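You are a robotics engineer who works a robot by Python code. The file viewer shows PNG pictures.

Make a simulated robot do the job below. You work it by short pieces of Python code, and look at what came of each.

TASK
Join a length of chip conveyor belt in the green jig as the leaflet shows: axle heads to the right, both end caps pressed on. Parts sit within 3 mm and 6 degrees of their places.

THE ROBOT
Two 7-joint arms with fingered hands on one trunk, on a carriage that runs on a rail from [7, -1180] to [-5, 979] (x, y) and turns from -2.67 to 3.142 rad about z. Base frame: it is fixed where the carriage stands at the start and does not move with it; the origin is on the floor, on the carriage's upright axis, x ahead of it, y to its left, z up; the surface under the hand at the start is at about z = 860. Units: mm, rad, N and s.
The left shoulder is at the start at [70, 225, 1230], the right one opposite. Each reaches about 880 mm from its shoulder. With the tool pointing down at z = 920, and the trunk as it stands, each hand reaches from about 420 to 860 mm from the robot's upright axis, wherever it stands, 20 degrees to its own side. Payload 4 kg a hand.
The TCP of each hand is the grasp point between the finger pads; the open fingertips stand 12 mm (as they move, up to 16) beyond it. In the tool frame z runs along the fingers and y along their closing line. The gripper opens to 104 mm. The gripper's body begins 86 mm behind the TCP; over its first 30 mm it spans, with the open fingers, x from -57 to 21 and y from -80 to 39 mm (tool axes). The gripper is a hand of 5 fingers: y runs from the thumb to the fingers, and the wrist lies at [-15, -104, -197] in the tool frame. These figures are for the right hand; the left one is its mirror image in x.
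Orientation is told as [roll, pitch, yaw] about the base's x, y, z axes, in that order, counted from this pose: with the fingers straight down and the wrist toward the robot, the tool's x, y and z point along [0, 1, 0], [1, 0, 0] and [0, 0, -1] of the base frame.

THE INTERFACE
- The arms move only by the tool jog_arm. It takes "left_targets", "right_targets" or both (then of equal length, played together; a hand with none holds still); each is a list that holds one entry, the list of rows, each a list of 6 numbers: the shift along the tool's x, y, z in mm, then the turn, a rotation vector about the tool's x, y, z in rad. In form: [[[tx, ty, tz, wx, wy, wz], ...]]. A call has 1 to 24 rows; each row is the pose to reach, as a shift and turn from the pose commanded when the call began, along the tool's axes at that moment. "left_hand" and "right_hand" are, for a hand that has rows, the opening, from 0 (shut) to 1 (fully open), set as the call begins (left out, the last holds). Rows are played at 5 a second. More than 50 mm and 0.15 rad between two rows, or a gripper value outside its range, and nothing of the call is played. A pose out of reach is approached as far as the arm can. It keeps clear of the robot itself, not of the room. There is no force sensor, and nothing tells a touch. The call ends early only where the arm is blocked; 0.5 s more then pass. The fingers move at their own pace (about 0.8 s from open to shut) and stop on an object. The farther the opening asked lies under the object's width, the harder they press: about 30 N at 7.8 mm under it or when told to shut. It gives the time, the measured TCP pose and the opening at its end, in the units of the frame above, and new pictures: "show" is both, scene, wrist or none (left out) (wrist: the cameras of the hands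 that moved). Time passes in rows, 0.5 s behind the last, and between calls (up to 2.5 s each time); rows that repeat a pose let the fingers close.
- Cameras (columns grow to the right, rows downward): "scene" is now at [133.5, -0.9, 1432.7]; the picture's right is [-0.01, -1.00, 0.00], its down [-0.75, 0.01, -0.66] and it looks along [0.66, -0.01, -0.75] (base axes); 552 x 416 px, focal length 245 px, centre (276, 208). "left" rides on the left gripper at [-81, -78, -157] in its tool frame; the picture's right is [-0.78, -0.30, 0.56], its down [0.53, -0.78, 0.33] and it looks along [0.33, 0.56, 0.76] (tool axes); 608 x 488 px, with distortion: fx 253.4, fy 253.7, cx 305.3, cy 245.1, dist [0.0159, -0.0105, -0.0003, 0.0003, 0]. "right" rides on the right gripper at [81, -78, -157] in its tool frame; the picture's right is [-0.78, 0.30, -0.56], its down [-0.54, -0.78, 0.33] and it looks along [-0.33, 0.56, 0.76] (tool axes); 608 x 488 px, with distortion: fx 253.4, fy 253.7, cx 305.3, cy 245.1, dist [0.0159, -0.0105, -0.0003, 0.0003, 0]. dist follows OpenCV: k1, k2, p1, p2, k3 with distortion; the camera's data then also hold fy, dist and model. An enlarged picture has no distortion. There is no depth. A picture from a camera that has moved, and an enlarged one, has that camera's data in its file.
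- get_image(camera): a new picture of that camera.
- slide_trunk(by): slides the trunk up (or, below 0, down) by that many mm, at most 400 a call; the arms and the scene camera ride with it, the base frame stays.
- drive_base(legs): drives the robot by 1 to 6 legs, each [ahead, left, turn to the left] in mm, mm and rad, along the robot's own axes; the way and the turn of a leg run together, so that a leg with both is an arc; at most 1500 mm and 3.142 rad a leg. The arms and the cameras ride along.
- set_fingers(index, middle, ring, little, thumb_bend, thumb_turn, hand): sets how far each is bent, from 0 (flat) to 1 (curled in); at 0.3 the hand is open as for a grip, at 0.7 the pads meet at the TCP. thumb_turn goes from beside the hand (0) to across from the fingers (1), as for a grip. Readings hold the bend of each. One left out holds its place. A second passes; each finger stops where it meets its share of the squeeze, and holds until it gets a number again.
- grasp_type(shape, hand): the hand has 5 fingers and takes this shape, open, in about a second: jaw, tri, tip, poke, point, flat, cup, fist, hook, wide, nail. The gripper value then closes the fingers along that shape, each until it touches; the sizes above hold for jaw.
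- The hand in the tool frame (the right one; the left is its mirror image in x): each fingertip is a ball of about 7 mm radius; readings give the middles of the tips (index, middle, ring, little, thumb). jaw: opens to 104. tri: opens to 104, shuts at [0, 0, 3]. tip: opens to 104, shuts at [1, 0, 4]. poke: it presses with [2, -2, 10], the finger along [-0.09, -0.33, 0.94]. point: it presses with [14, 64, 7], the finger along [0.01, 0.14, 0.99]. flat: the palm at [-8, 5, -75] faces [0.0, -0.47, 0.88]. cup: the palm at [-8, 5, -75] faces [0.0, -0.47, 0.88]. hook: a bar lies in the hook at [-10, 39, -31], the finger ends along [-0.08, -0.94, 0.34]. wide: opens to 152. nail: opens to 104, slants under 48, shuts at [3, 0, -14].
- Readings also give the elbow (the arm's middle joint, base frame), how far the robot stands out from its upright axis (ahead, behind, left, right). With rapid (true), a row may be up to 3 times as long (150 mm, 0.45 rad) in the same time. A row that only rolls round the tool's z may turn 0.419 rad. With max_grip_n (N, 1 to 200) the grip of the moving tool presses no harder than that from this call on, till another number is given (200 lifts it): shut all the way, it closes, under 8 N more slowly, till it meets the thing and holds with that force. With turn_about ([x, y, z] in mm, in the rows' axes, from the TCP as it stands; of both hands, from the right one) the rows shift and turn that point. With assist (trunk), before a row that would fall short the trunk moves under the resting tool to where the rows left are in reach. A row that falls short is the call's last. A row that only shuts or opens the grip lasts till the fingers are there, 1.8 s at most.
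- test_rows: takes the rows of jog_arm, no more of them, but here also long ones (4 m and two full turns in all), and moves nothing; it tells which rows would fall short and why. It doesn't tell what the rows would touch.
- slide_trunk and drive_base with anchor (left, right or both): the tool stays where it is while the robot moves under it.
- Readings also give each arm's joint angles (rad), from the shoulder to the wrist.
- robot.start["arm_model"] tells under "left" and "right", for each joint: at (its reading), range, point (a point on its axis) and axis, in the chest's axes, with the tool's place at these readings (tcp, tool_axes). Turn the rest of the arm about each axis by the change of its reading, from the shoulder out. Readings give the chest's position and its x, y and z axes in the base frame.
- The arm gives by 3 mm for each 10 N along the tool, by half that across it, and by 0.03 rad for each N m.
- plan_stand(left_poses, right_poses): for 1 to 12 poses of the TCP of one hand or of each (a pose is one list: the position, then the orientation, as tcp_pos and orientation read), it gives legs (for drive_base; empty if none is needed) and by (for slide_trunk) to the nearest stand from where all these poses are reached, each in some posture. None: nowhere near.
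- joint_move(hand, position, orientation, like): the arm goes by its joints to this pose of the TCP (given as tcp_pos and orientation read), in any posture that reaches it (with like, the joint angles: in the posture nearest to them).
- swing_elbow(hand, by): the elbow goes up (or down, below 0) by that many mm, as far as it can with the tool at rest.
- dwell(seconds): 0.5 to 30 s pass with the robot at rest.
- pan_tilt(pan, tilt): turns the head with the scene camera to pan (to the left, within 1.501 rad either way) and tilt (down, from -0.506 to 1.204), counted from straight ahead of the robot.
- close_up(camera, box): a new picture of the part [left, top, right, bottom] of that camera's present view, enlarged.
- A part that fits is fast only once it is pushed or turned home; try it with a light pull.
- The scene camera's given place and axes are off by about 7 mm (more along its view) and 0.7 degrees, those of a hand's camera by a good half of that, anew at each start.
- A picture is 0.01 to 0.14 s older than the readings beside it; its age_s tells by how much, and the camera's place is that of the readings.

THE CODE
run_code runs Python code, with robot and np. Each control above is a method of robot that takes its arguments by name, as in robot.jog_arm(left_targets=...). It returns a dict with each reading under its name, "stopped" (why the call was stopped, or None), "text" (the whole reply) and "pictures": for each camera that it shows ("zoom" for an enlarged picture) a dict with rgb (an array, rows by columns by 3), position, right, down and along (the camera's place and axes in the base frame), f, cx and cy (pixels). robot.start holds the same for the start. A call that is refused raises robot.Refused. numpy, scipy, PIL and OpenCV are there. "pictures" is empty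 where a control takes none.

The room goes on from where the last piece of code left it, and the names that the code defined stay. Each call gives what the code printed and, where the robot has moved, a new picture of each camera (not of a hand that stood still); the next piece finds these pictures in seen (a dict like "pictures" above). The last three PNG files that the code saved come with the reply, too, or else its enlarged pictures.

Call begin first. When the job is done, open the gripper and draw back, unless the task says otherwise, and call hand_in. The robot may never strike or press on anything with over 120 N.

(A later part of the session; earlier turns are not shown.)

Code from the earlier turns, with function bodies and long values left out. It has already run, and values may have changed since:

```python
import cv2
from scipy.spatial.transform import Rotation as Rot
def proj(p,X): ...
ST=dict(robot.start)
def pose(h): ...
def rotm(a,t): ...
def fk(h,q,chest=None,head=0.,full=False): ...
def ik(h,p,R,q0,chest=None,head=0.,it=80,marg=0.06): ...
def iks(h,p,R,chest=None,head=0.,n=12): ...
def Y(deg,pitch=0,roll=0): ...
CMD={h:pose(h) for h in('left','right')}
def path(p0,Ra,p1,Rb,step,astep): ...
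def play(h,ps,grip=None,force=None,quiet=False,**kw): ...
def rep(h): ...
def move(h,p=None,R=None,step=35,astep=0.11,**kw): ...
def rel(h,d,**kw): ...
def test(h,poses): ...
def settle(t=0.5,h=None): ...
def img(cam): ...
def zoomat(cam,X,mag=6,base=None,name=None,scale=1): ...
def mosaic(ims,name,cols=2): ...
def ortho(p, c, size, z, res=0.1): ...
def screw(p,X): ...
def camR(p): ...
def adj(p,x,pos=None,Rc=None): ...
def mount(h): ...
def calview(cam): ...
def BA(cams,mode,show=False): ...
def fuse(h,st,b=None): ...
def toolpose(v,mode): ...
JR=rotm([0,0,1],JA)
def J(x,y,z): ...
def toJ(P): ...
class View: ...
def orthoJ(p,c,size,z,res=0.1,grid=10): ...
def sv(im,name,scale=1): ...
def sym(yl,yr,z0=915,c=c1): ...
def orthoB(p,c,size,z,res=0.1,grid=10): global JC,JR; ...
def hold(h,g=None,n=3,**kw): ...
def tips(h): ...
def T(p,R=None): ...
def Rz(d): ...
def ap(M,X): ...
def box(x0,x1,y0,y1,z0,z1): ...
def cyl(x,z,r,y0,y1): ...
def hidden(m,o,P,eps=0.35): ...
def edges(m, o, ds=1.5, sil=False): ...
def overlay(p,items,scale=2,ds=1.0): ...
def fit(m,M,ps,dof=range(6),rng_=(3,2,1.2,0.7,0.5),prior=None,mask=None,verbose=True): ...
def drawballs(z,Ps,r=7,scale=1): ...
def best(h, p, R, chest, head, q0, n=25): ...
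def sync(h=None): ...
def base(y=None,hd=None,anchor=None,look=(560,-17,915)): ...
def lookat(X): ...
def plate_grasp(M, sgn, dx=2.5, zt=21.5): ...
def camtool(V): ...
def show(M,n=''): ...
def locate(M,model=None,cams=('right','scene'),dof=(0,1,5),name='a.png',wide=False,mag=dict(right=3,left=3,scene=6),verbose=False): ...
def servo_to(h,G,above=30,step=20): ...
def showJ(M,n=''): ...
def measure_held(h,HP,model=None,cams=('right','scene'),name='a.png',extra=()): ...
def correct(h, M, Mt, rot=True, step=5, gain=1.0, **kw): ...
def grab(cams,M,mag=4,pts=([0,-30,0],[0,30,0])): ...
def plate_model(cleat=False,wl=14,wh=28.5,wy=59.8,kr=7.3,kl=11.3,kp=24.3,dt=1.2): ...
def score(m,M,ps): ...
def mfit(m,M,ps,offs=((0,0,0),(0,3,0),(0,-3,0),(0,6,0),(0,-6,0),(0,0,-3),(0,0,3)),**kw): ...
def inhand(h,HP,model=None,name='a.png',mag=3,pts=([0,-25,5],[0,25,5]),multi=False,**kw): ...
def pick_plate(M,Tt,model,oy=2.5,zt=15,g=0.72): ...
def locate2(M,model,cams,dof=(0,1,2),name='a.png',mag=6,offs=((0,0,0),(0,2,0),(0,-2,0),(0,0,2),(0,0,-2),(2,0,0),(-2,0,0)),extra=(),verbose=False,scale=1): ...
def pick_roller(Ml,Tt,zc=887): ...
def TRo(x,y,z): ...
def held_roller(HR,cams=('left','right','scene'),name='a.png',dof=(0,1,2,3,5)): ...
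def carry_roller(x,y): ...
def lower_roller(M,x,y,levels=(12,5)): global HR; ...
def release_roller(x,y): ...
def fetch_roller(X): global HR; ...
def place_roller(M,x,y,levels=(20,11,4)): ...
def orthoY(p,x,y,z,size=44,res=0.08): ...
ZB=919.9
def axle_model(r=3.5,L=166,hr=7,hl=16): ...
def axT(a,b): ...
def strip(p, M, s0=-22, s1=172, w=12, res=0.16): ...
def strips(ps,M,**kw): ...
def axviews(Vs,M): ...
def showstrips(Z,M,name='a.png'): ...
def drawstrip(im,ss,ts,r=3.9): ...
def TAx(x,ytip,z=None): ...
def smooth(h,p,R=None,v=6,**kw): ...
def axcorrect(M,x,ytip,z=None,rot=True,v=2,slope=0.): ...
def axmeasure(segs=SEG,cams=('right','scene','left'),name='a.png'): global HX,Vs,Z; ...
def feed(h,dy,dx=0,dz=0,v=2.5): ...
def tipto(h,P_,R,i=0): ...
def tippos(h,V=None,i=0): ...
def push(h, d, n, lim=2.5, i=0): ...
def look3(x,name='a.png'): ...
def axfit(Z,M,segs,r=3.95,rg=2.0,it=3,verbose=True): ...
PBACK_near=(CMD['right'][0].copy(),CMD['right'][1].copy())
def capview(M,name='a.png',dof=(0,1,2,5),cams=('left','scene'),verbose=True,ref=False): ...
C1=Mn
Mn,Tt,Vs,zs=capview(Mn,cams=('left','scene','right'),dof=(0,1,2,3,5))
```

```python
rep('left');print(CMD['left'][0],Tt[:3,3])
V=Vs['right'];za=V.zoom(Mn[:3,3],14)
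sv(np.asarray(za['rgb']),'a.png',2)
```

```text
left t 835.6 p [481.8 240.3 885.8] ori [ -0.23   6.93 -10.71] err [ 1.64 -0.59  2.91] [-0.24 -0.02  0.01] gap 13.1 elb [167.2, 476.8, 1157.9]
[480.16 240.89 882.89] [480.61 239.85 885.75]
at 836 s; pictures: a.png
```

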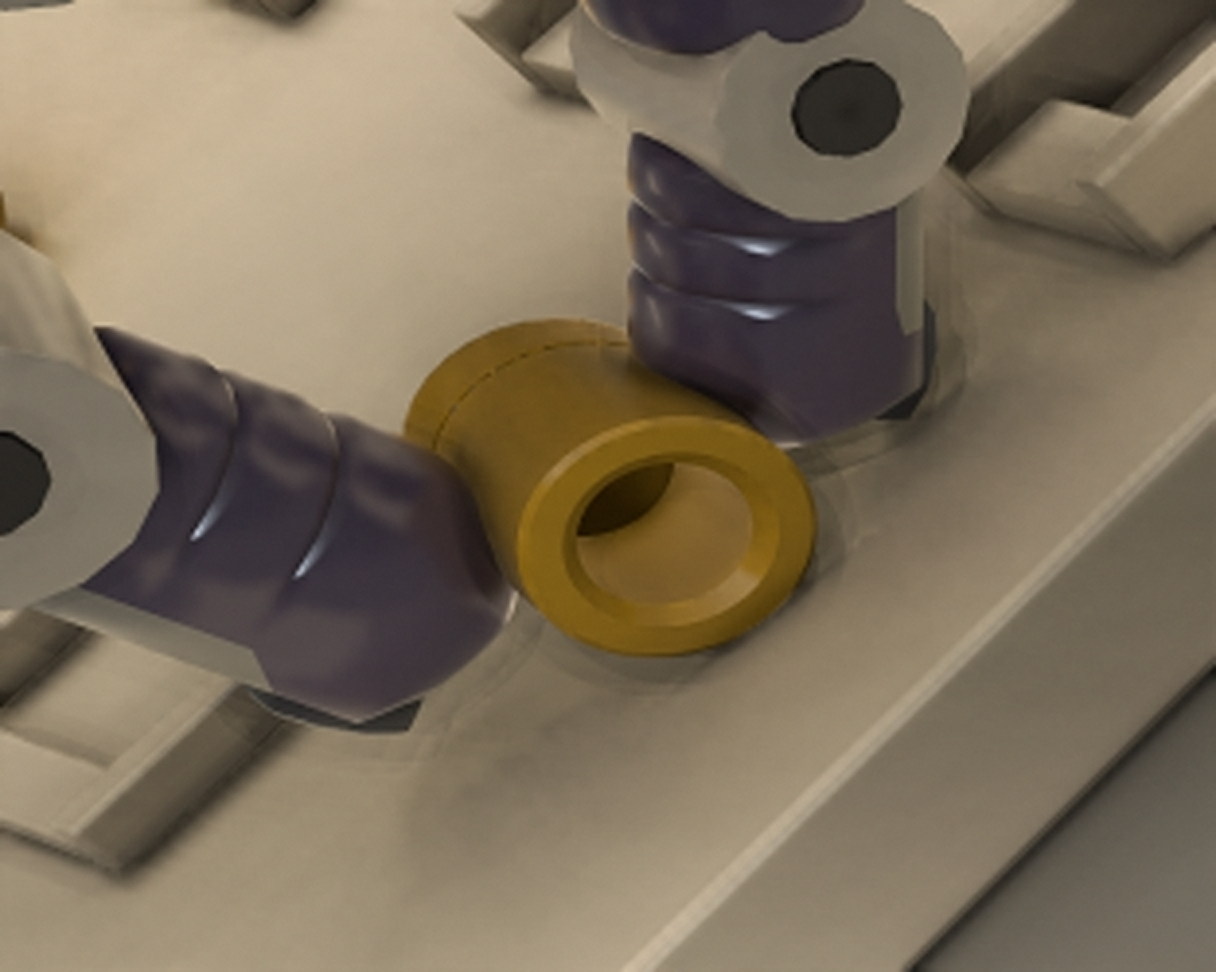

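```python
hold('left',19/104,n=5,force=5)
smooth('left',np.array([479.5,240.6,886.5]),v=2,quiet=True)
smooth('left',np.array([479.0,240.6,886.5]),Y(-10.7,0.5),v=0.2,quiet=True)
smooth('left',np.array([479.0,240.6,882.8]),v=1.5,quiet=True);settle(0.5)
Mn,Tt,Vs,zs=capview(Mn,cams=('left','scene','right'),dof=(0,1,2,5),name='b.png');rep('left')
hold('left',9/104,n=7,force=5);settle(0.5)
Mn,Tt,Vs,zs=capview(Mn,cams=('left','scene','right'),dof=(0,1,2,3,5));rep('left')
sv(np.asarray(Vs['right'].zoom(Mn[:3,3],14)['rgb']),'c.png',1)
```

```text
cap [479.27 239.64 878.68] [ -1.29  -0.24 -12.05]
tips in cap frame [[ 15.56  -0.74   1.85]
 [-17.53  -0.99   3.88]] gap 19.5
cap in tool [0.54 0.87 6.57] [178.97   0.4   91.24]
left t 841.7 p [479.  239.8 885.9] ori [ -0.29   0.23 -10.83] err [ 0.  -0.8  3.1] [-0.33 -0.21 -0.13] gap 19.5 elb [147.6, 482.9, 1156.1]
cap [477.85 239.97 878.83] [ -1.47  -0.28 -12.15]
tips in cap frame [[ 11.85  -0.89   2.31]
 [-12.35  -0.99   3.82]] gap 10.6
cap in tool [ 0.42 -0.4   6.33] [178.79   0.5   91.35]
left t 844.5 p [478.9 240.  885.8] ori [ -0.29   0.34 -10.83] err [-0.1 -0.6  3. ] [-0.31 -0.1  -0.13] gap 10.6 elb [147.6, 482.9, 1156.1]
at 845 s; pictures: scene, left, b.png, a.png, c.png
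```

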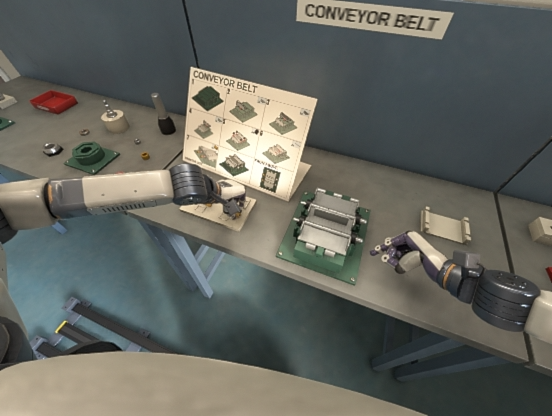

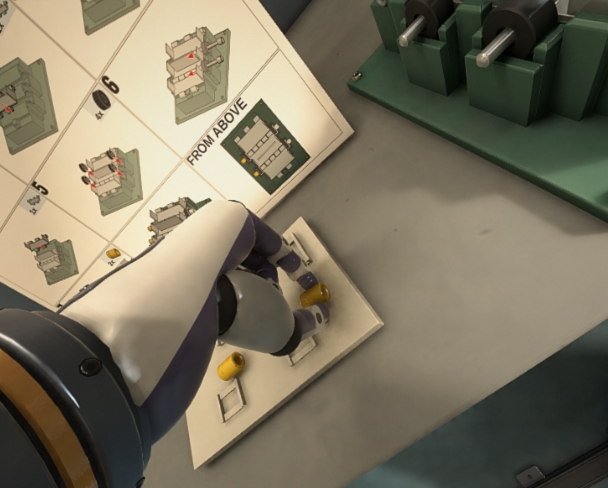

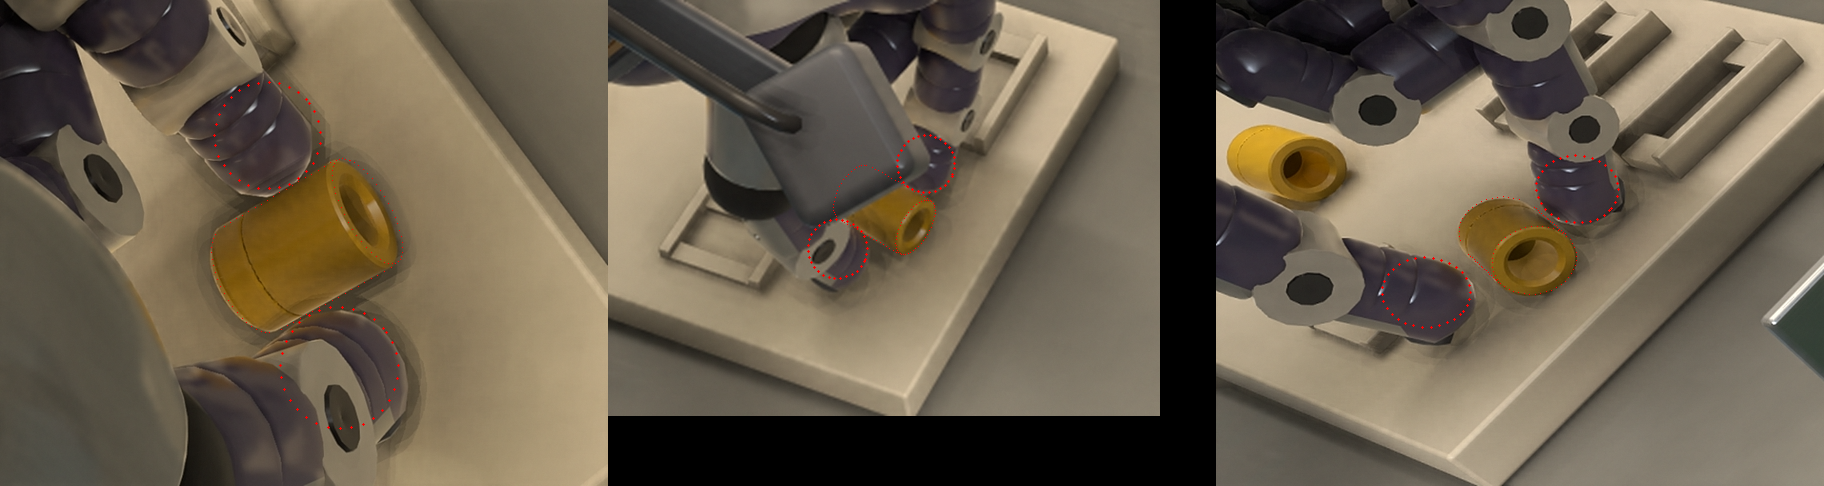

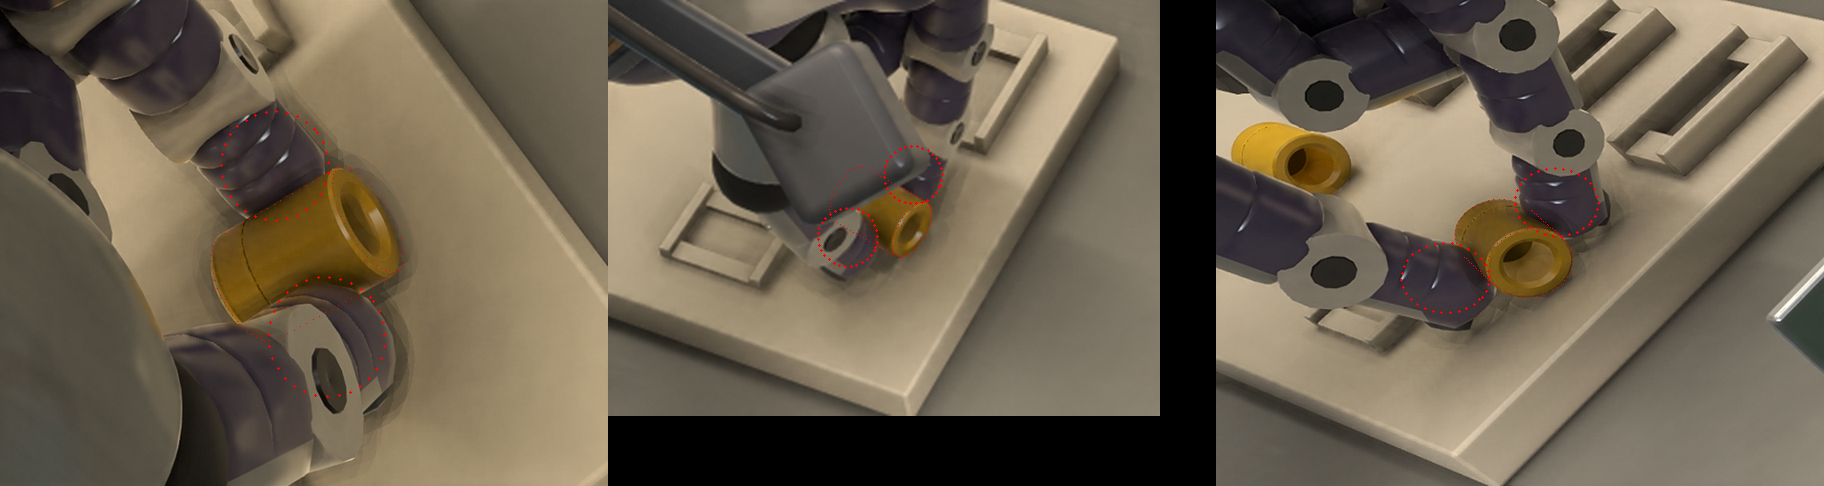

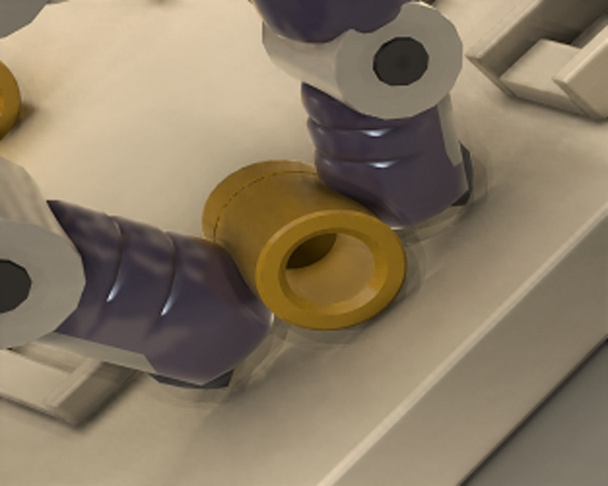

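```python
smooth('left',CMD['left'][0]+np.array([0,0,8.5]),v=2,quiet=True);settle(0.5)
Mn,Tt,Vs,zs=capview(T([0,0,5.5])@Mn,cams=('left','right'),dof=(0,1,2,3,5),name='b.png');rep('left')
settle(4)
Mn,Tt,Vs,zs=capview(Mn,cams=('left','right'),dof=(0,1,2,3,5));rep('left')
```

```text
cap [478.08 241.01 885.77] [ -1.39  -0.26 -12.3 ]
tips in cap frame [[ 11.77  -0.33   2.01]
 [-12.41  -0.51   3.59]] gap 10.3
cap in tool [-0.1  -0.34  6.05] [178.74   0.68  91.54]
left t 846.5 p [478.2 241.1 891.6] ori [ -0.11   0.46 -10.77] err [-0.8  0.5  0.3] [-0.12 -0.02 -0.07] gap 10.3 elb [147.8, 482.3, 1158.7]
cap [478.02 242.27 885.13] [ -1.12  -0.19 -13.  ]
tips in cap frame [[ 12.12  -1.4    2.56]
 [-13.49  -1.42   3.74]] gap 10.2
cap in tool [ 1.13 -0.62  6.61] [179.02   0.62  92.24]
left t 850.5 p [478.2 241.1 891.5] ori [ -0.11   0.46 -10.77] err [-0.8  0.5  0.2] [-0.12 -0.02 -0.07] gap 10.2 elb [147.8, 482.3, 1158.7]
at 851 s; pictures: scene, left, b.png, a.png
```

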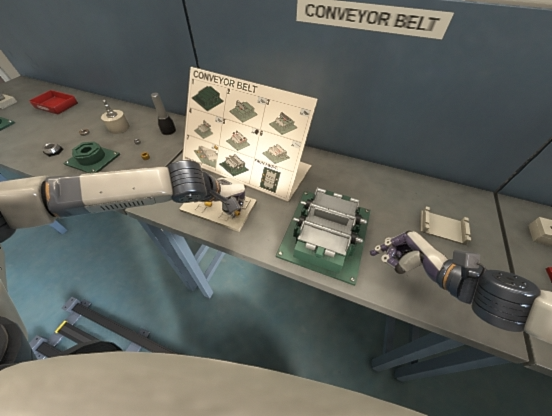

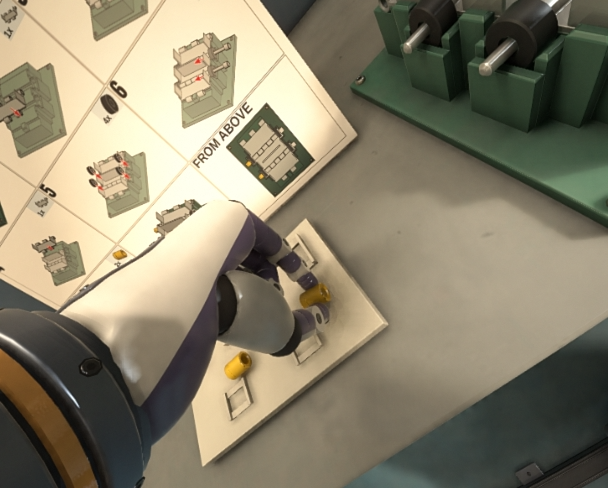

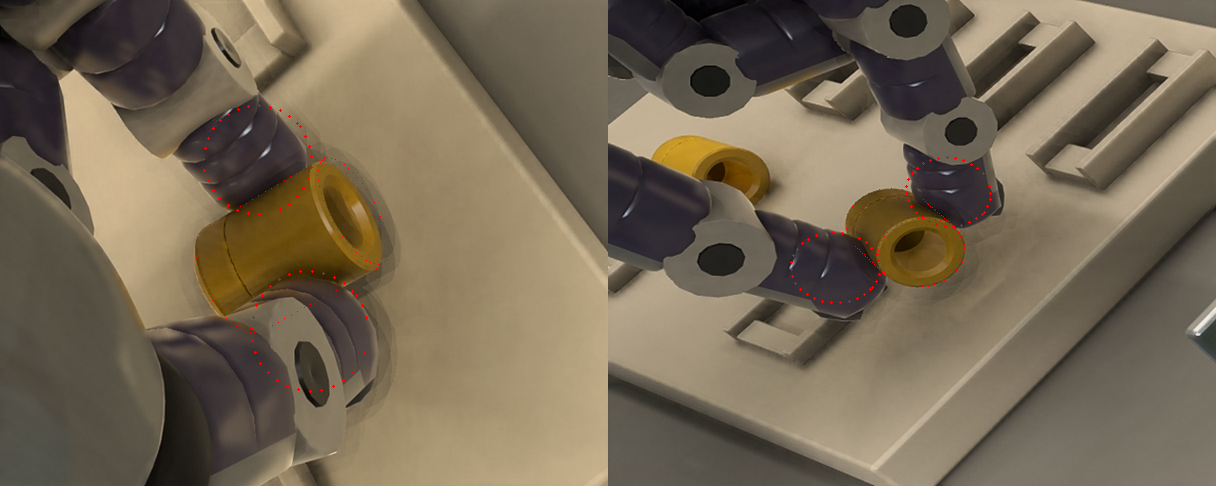

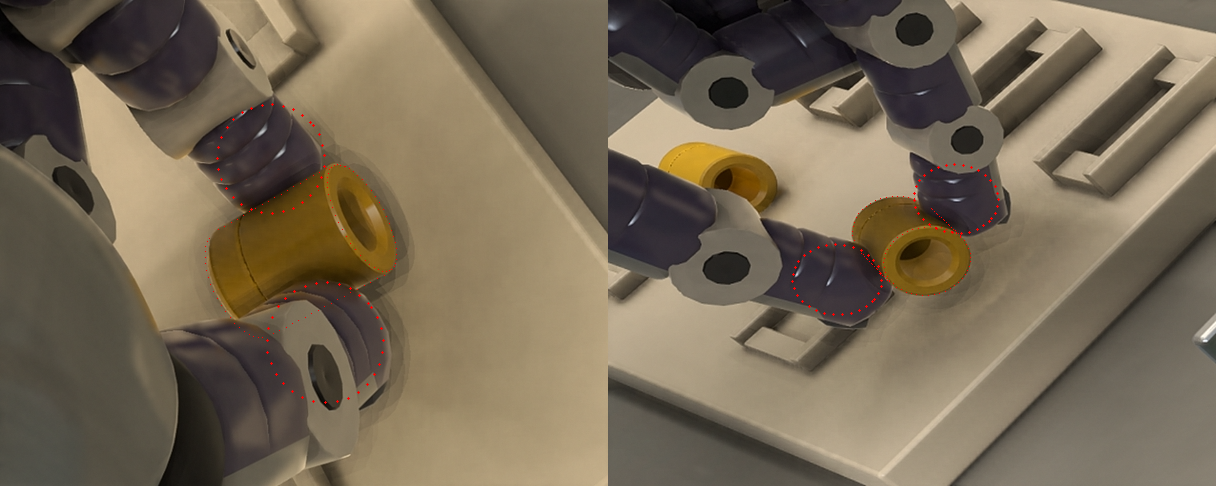

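```python
CT=T([0.3,-0.4,6.3],Rot.from_euler('xyz',[178.9,0.6,91.7],degrees=True).as_matrix())
def cappose(x,y,z): return T(J(x,y,z),JR)
Tg=cappose(-31.5,92+12+10,ZB)@np.linalg.inv(CT);show(Tg)
print(test('left',[(Tg[:3,3],Tg[:3,:3])])['text'])
smooth('left',np.array([479,238,926.]),v=8,quiet=True)
smooth('left',Tg[:3,3],Tg[:3,:3],v=14);settle()
lookat(J(-31.5,60,915))
Mn,Tt,Vs,zs=capview(cappose(-31.5,114,ZB),cams=('left','right','scene'),dof=(0,1,2,3,5),ref=True);print(toJ(Mn[:3,3]));print([[o[3] for o in V.obs] for V in Vs.values()])
```

```text
[495.98  96.43 926.19] [-179.43   -1.12   92.14]
every row is in reach
left fingertips at the last pose, as now bent (base frame): [[508.0, 96.0, 922.0], [493.0, 103.0, 981.0], [489.0, 120.0, 989.0], [488.0, 132.0, 995.0], [482.0, 96.0, 923.0]]
every row is in reach
left fingertips at the last pose, as now bent (base frame): [[508.0, 96.0, 922.0], [493.0, 103.0, 981.0], [489.0, 120.0, 989.0], [488.0, 132.0, 995.0], [482.0, 96.0, 923.0]]
left t 856.1 p [495.3  96.6 924.7] ori [1.03 0.74 1.89] err [-0.68  0.17 -1.49] [-0.09  0.17 -0.26] gap 10.2 elb [261.6, 397.0, 1128.6]
cap [495.1   96.67 920.07] [-1.05  0.03  1.97]
tips in cap frame [[ 12.39  -1.1    0.78]
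 [-13.19  -0.09   1.98]] gap 10.2
cap in tool [ 0.34 -0.99  4.85] [177.93   0.61  89.89]
[-31.9  113.84 920.07]
[[3], [0], [0, 1, 2, 3]]
at 858 s; pictures: scene, left, a.png
```

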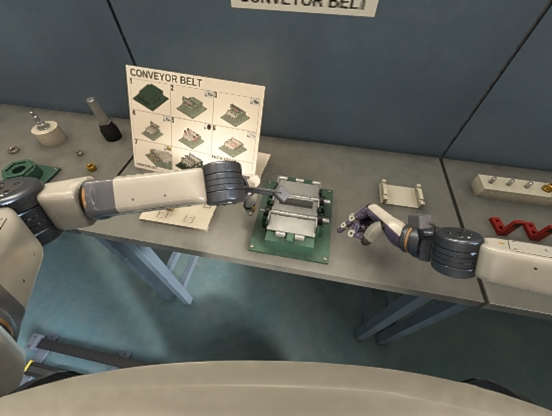

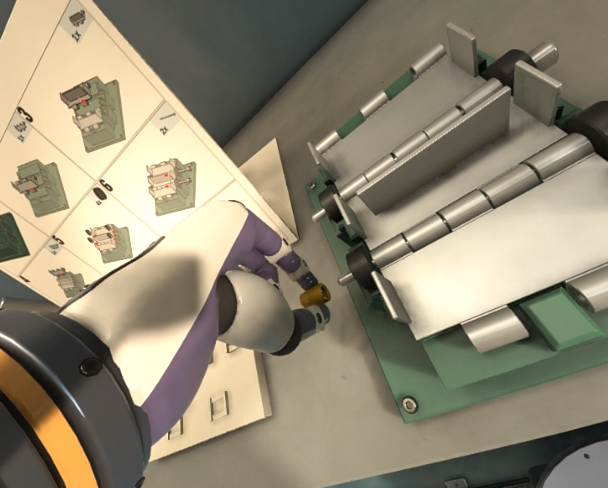

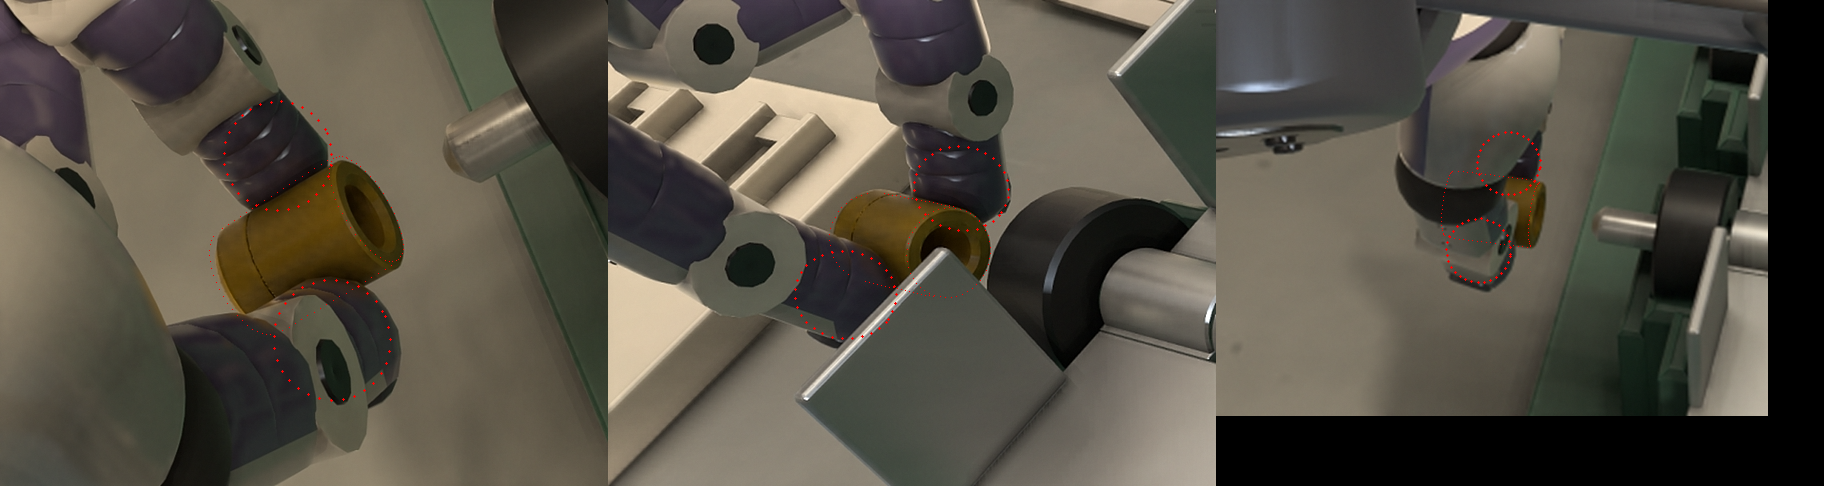

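```python
def ring(y,r,x,z=None,n=60):
    z=ZB if z is None else z
    return np.array([J(x+r*np.cos(a),y,z+r*np.sin(a)) for a in np.linspace(0,2*np.pi,n,endpoint=False)])
def idealview(x,ym,Vs,name='a.png',mags={'left':8,'scene':16,'right':10},sc=1.3):
    ims=[]
    for c,V in Vs.items():
        z=V.zoom(J(x,(ym+10+85)/2,ZB),mags[c]);im=cv2.resize(np.asarray(z['rgb']).astype('uint8'),None,fx=sc,fy=sc,interpolation=cv2.INTER_CUBIC)
        for P,col in ((ring(ym,7.0,x),(255,0,0)),(ring(ym,4.3,x,n=30),(255,0,0)),(ring(ym+14,7.5,x),(255,0,255)),(ring(ym+20,6.5,x),(0,0,255)),(ring(90,3.5,x,n=30),(0,255,255)),(ring(74.7,15,x),(0,255,0)),(np.array([J(x,y,ZB) for y in np.arange(75,ym+24,1.)]),(255,255,255))):
            for u,v in (proj(z,P)+.5)*sc-.5: cv2.circle(im,(int(round(u)),int(round(v))),1,col,-1)
        ims.append(im)
    mosaic(ims,name,2)
idealview(-31.5,104,Vs)
```

```text
at 858 s; pictures: a.png
```

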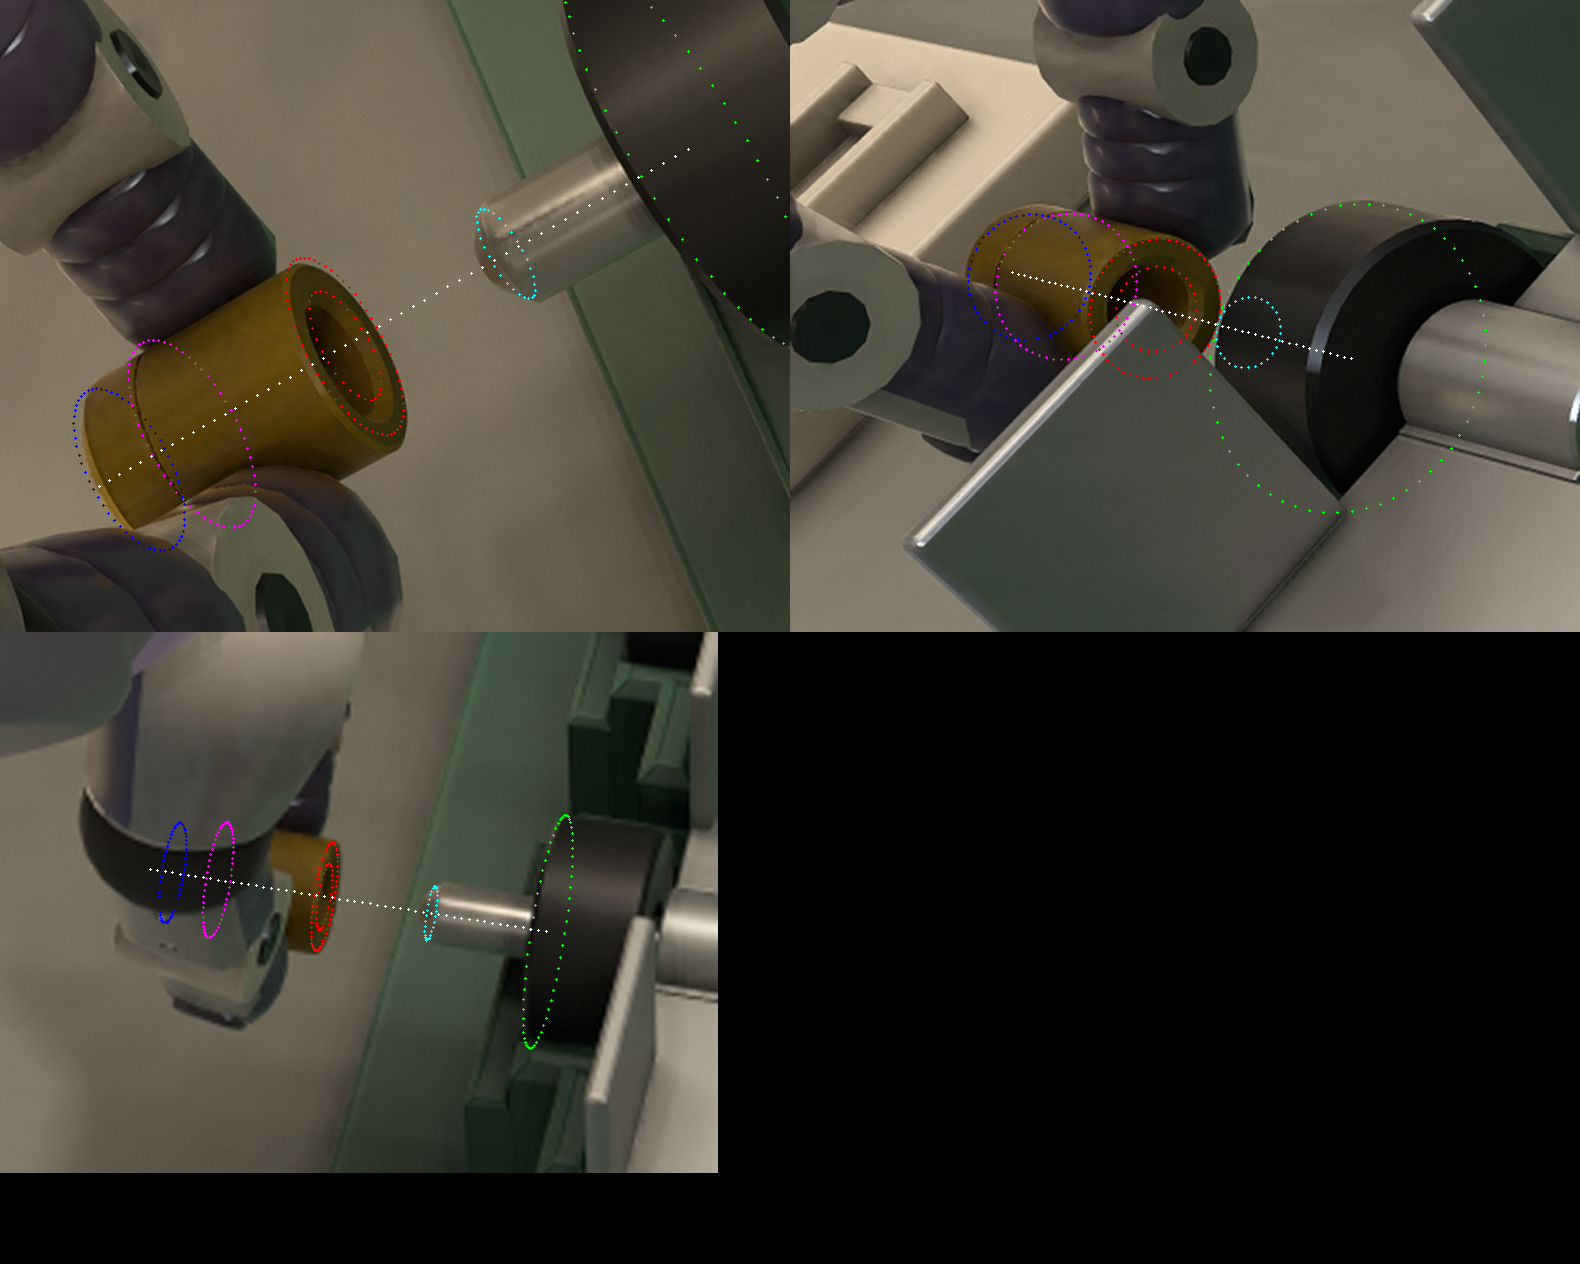

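```python
pB,RB=PBACK_near
move('right',pB+JR@np.array([0,-20,0.]),RB,step=15,astep=0.08);
feed('right',14,v=4);settle()
V=View('right');tp=toJ(tippos('right',V));print(tp,toJ(tippos('right')))
sv(drawballs(V.zoom(J(-31.5,-92,ZB),6),[tippos('right',V)]),'a.png',1)
```

```text
right t 859.2 p [ 497.7 -138.6  921.1] ori [ 50.25   0.   -12.15] err [ 1.61 -1.21  2.63] [ 0.24 -0.05 -0.15] gap 0.0 elb [274.2, -554.3, 1163.5]
right screws [0] corr [-0.25 -0.08  0.04  0.18 -0.39  0.3 ] res [-0.02 -0.01]
[ -30.02 -103.19  920.13] [ -30.11 -103.51  920.02]
at 862 s; pictures: scene, right, a.png
```

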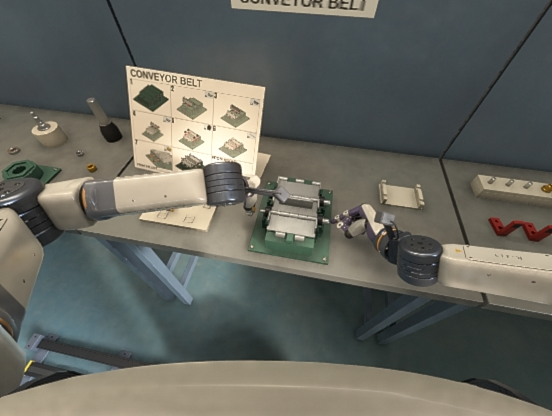

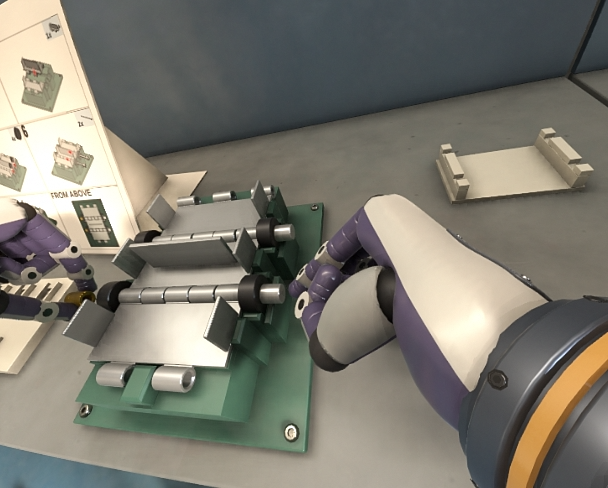

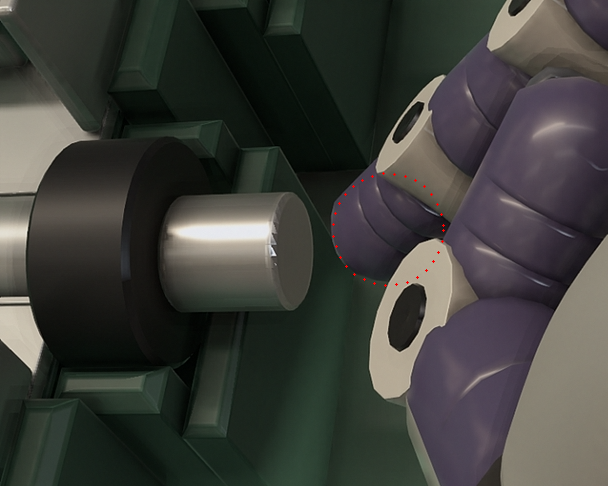

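```python
feed('right',5.6,dx=-1.0,v=1.5);print(toJ(tippos('right')))
feed('left',-10,dz=-0.3,v=2)
Vs={c:View(c,verbose=False) for c in('left','scene','right')}
idealview(-31.5,94,Vs);rep('left')
```

```text
[-31.   -97.78 919.72]
left t 866.6 p [494.8  85.8 925.5] ori [1.15 0.63 1.83] err [-1.25 -0.63 -0.39] [ 0.03  0.06 -0.32] gap 10.4 elb [271.0, 391.3, 1124.9]
at 867 s; pictures: scene, right, left, a.png
```

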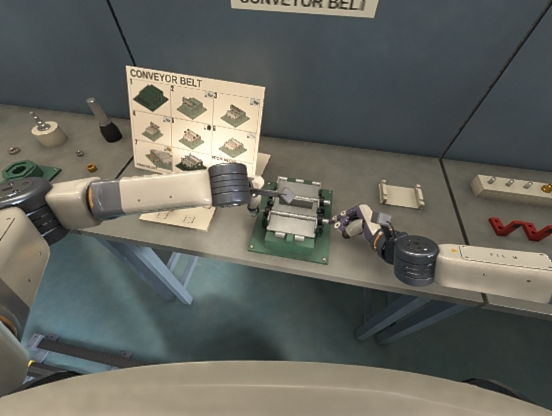

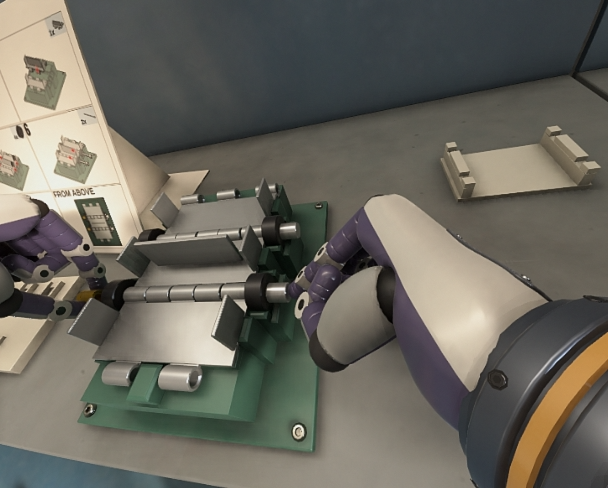

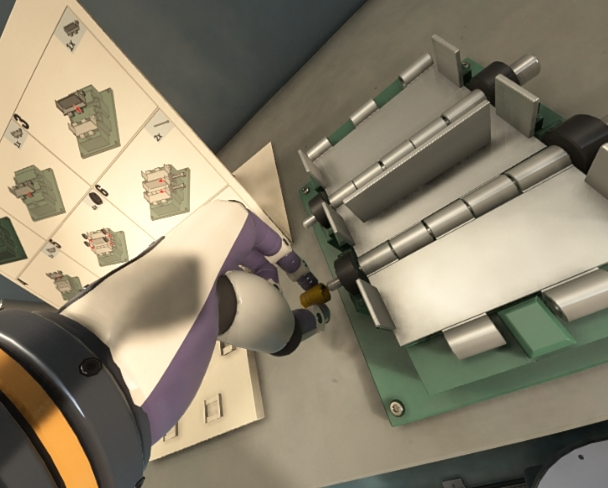

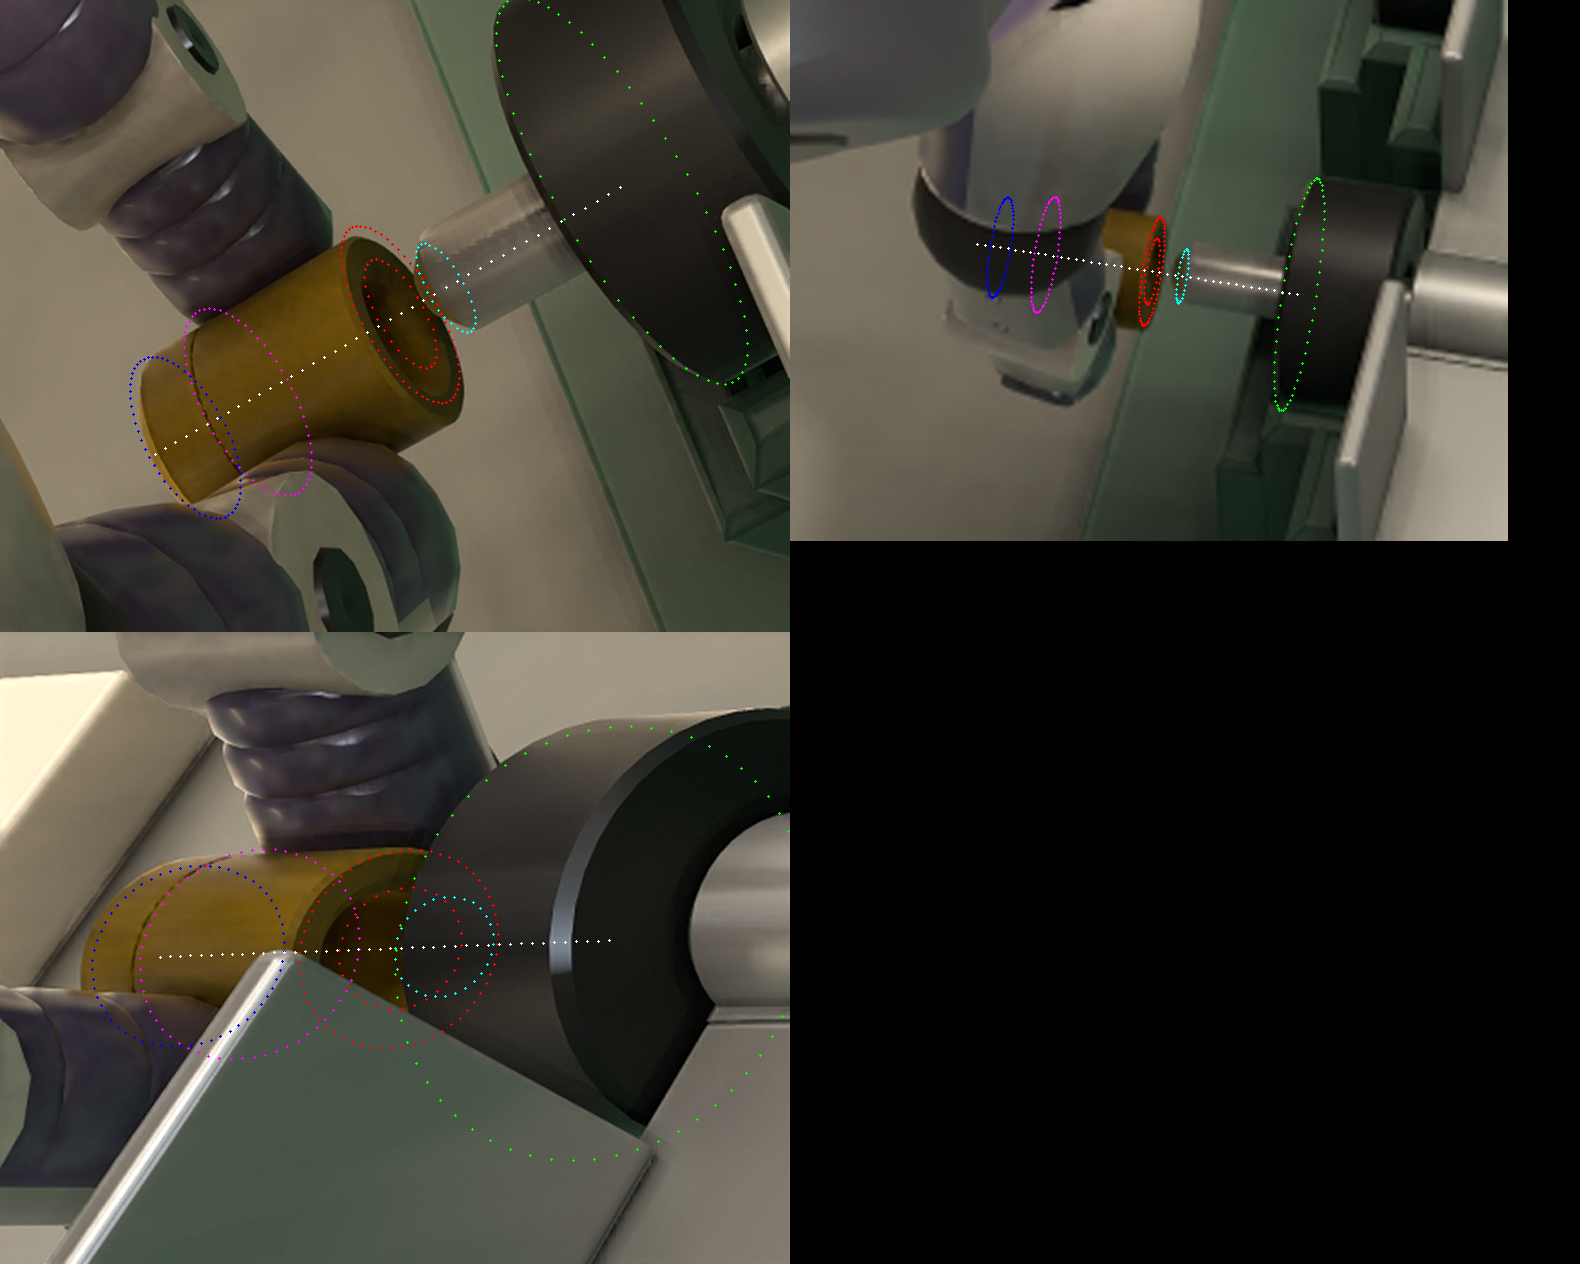

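```python
feed('left',-7,dx=0.4,v=1.2)
Vs={c:View(c,verbose=False) for c in('left','scene','right')}
idealview(-31.5,87,Vs);rep('left');rep('right')
```

```text
left t 869.3 p [496.2  79.9 926.1] ori [1.15 0.63 1.83] err [-0.31  0.47  0.21] [ 0.03  0.06 -0.32] gap 7.9 elb [270.6, 384.9, 1125.8]
right t 869.3 p [ 496.2 -117.8  919.1] ori [ 50.25   0.11 -12.09] err [ 1.26 -0.    0.63] [ 0.27  0.06 -0.09] gap 0.0 elb [296.0, -541.8, 1154.6]
at 869 s; pictures: scene, left, a.png
```

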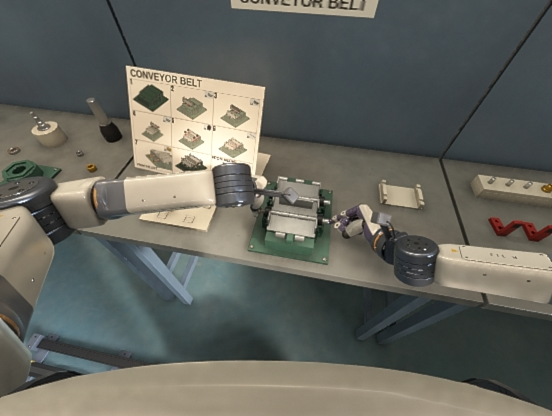

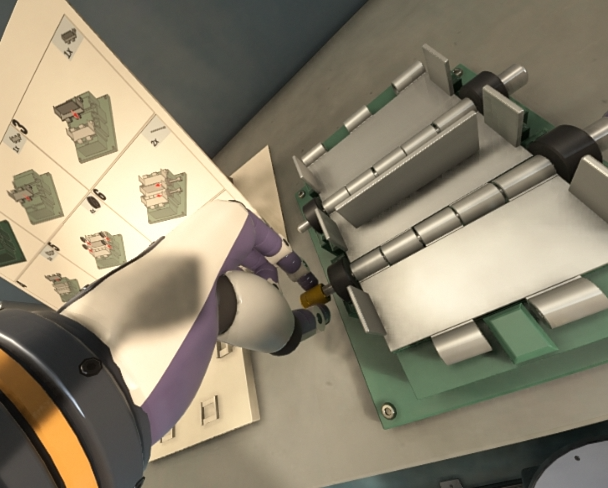

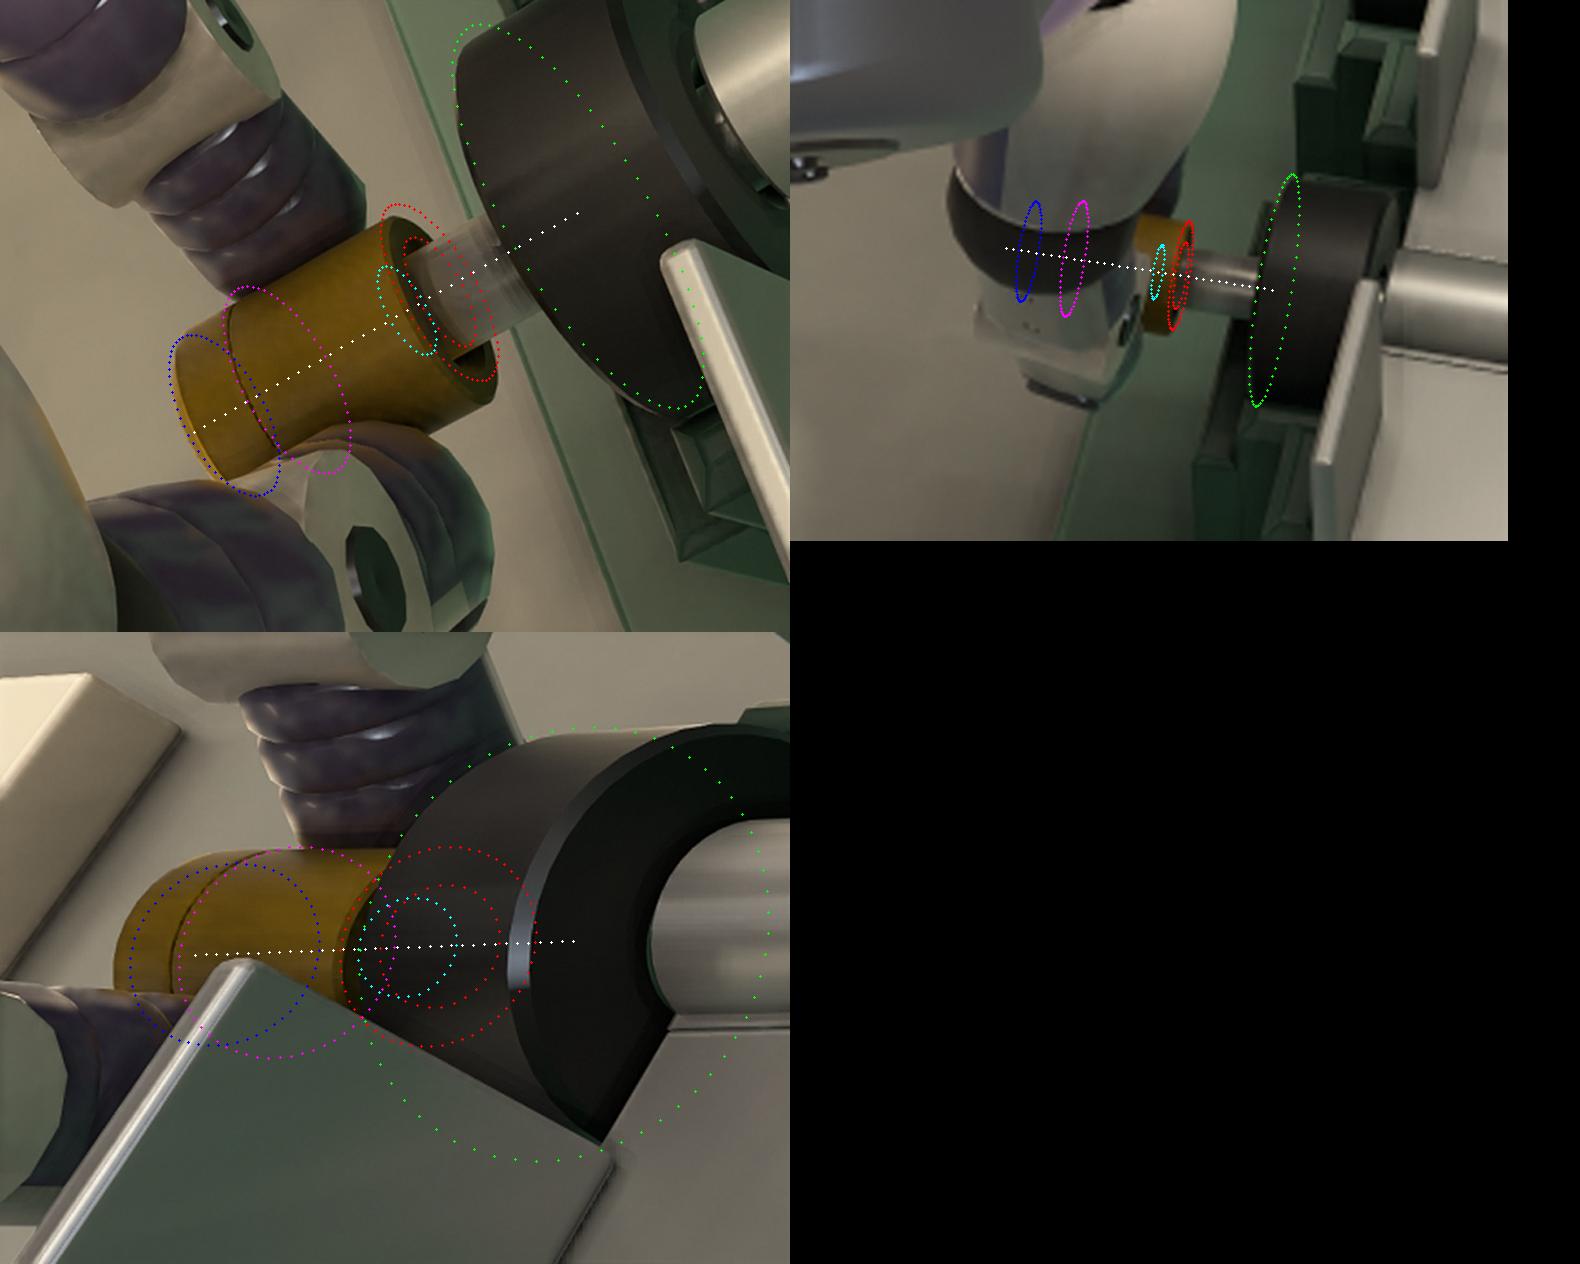

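```python
def toolzoom(h='left',pt=(0,0,5),mag=8):
    # fixed box in the hand camera: shows slip of the held thing
    b=[316-38,294-30,316+38,294+31]
    return np.asarray(robot.close_up(camera=h,box=b)['pictures']['zoom']['rgb']).astype('uint8')
t0=toolzoom()
feed('left',-5,v=1.0)
t1=toolzoom()
Vs={c:View(c,verbose=False) for c in('left','scene')}
idealview(-31.5,82,Vs);rep('left');rep('right');mosaic([t0,t1],'b.png')
```

```text
left t 872.0 p [496.6  74.2 925.5] ori [1.15 0.63 1.83] err [ 0.06 -0.23 -0.39] [ 0.03  0.06 -0.32] gap 8.5 elb [276.4, 379.2, 1122.9]
right t 872.0 p [ 496.3 -117.8  919.1] ori [ 50.25   0.11 -12.09] err [ 1.36 -0.    0.63] [ 0.27  0.06 -0.09] gap 0.0 elb [296.0, -541.8, 1154.6]
at 872 s; pictures: scene, left, a.png, b.png
```

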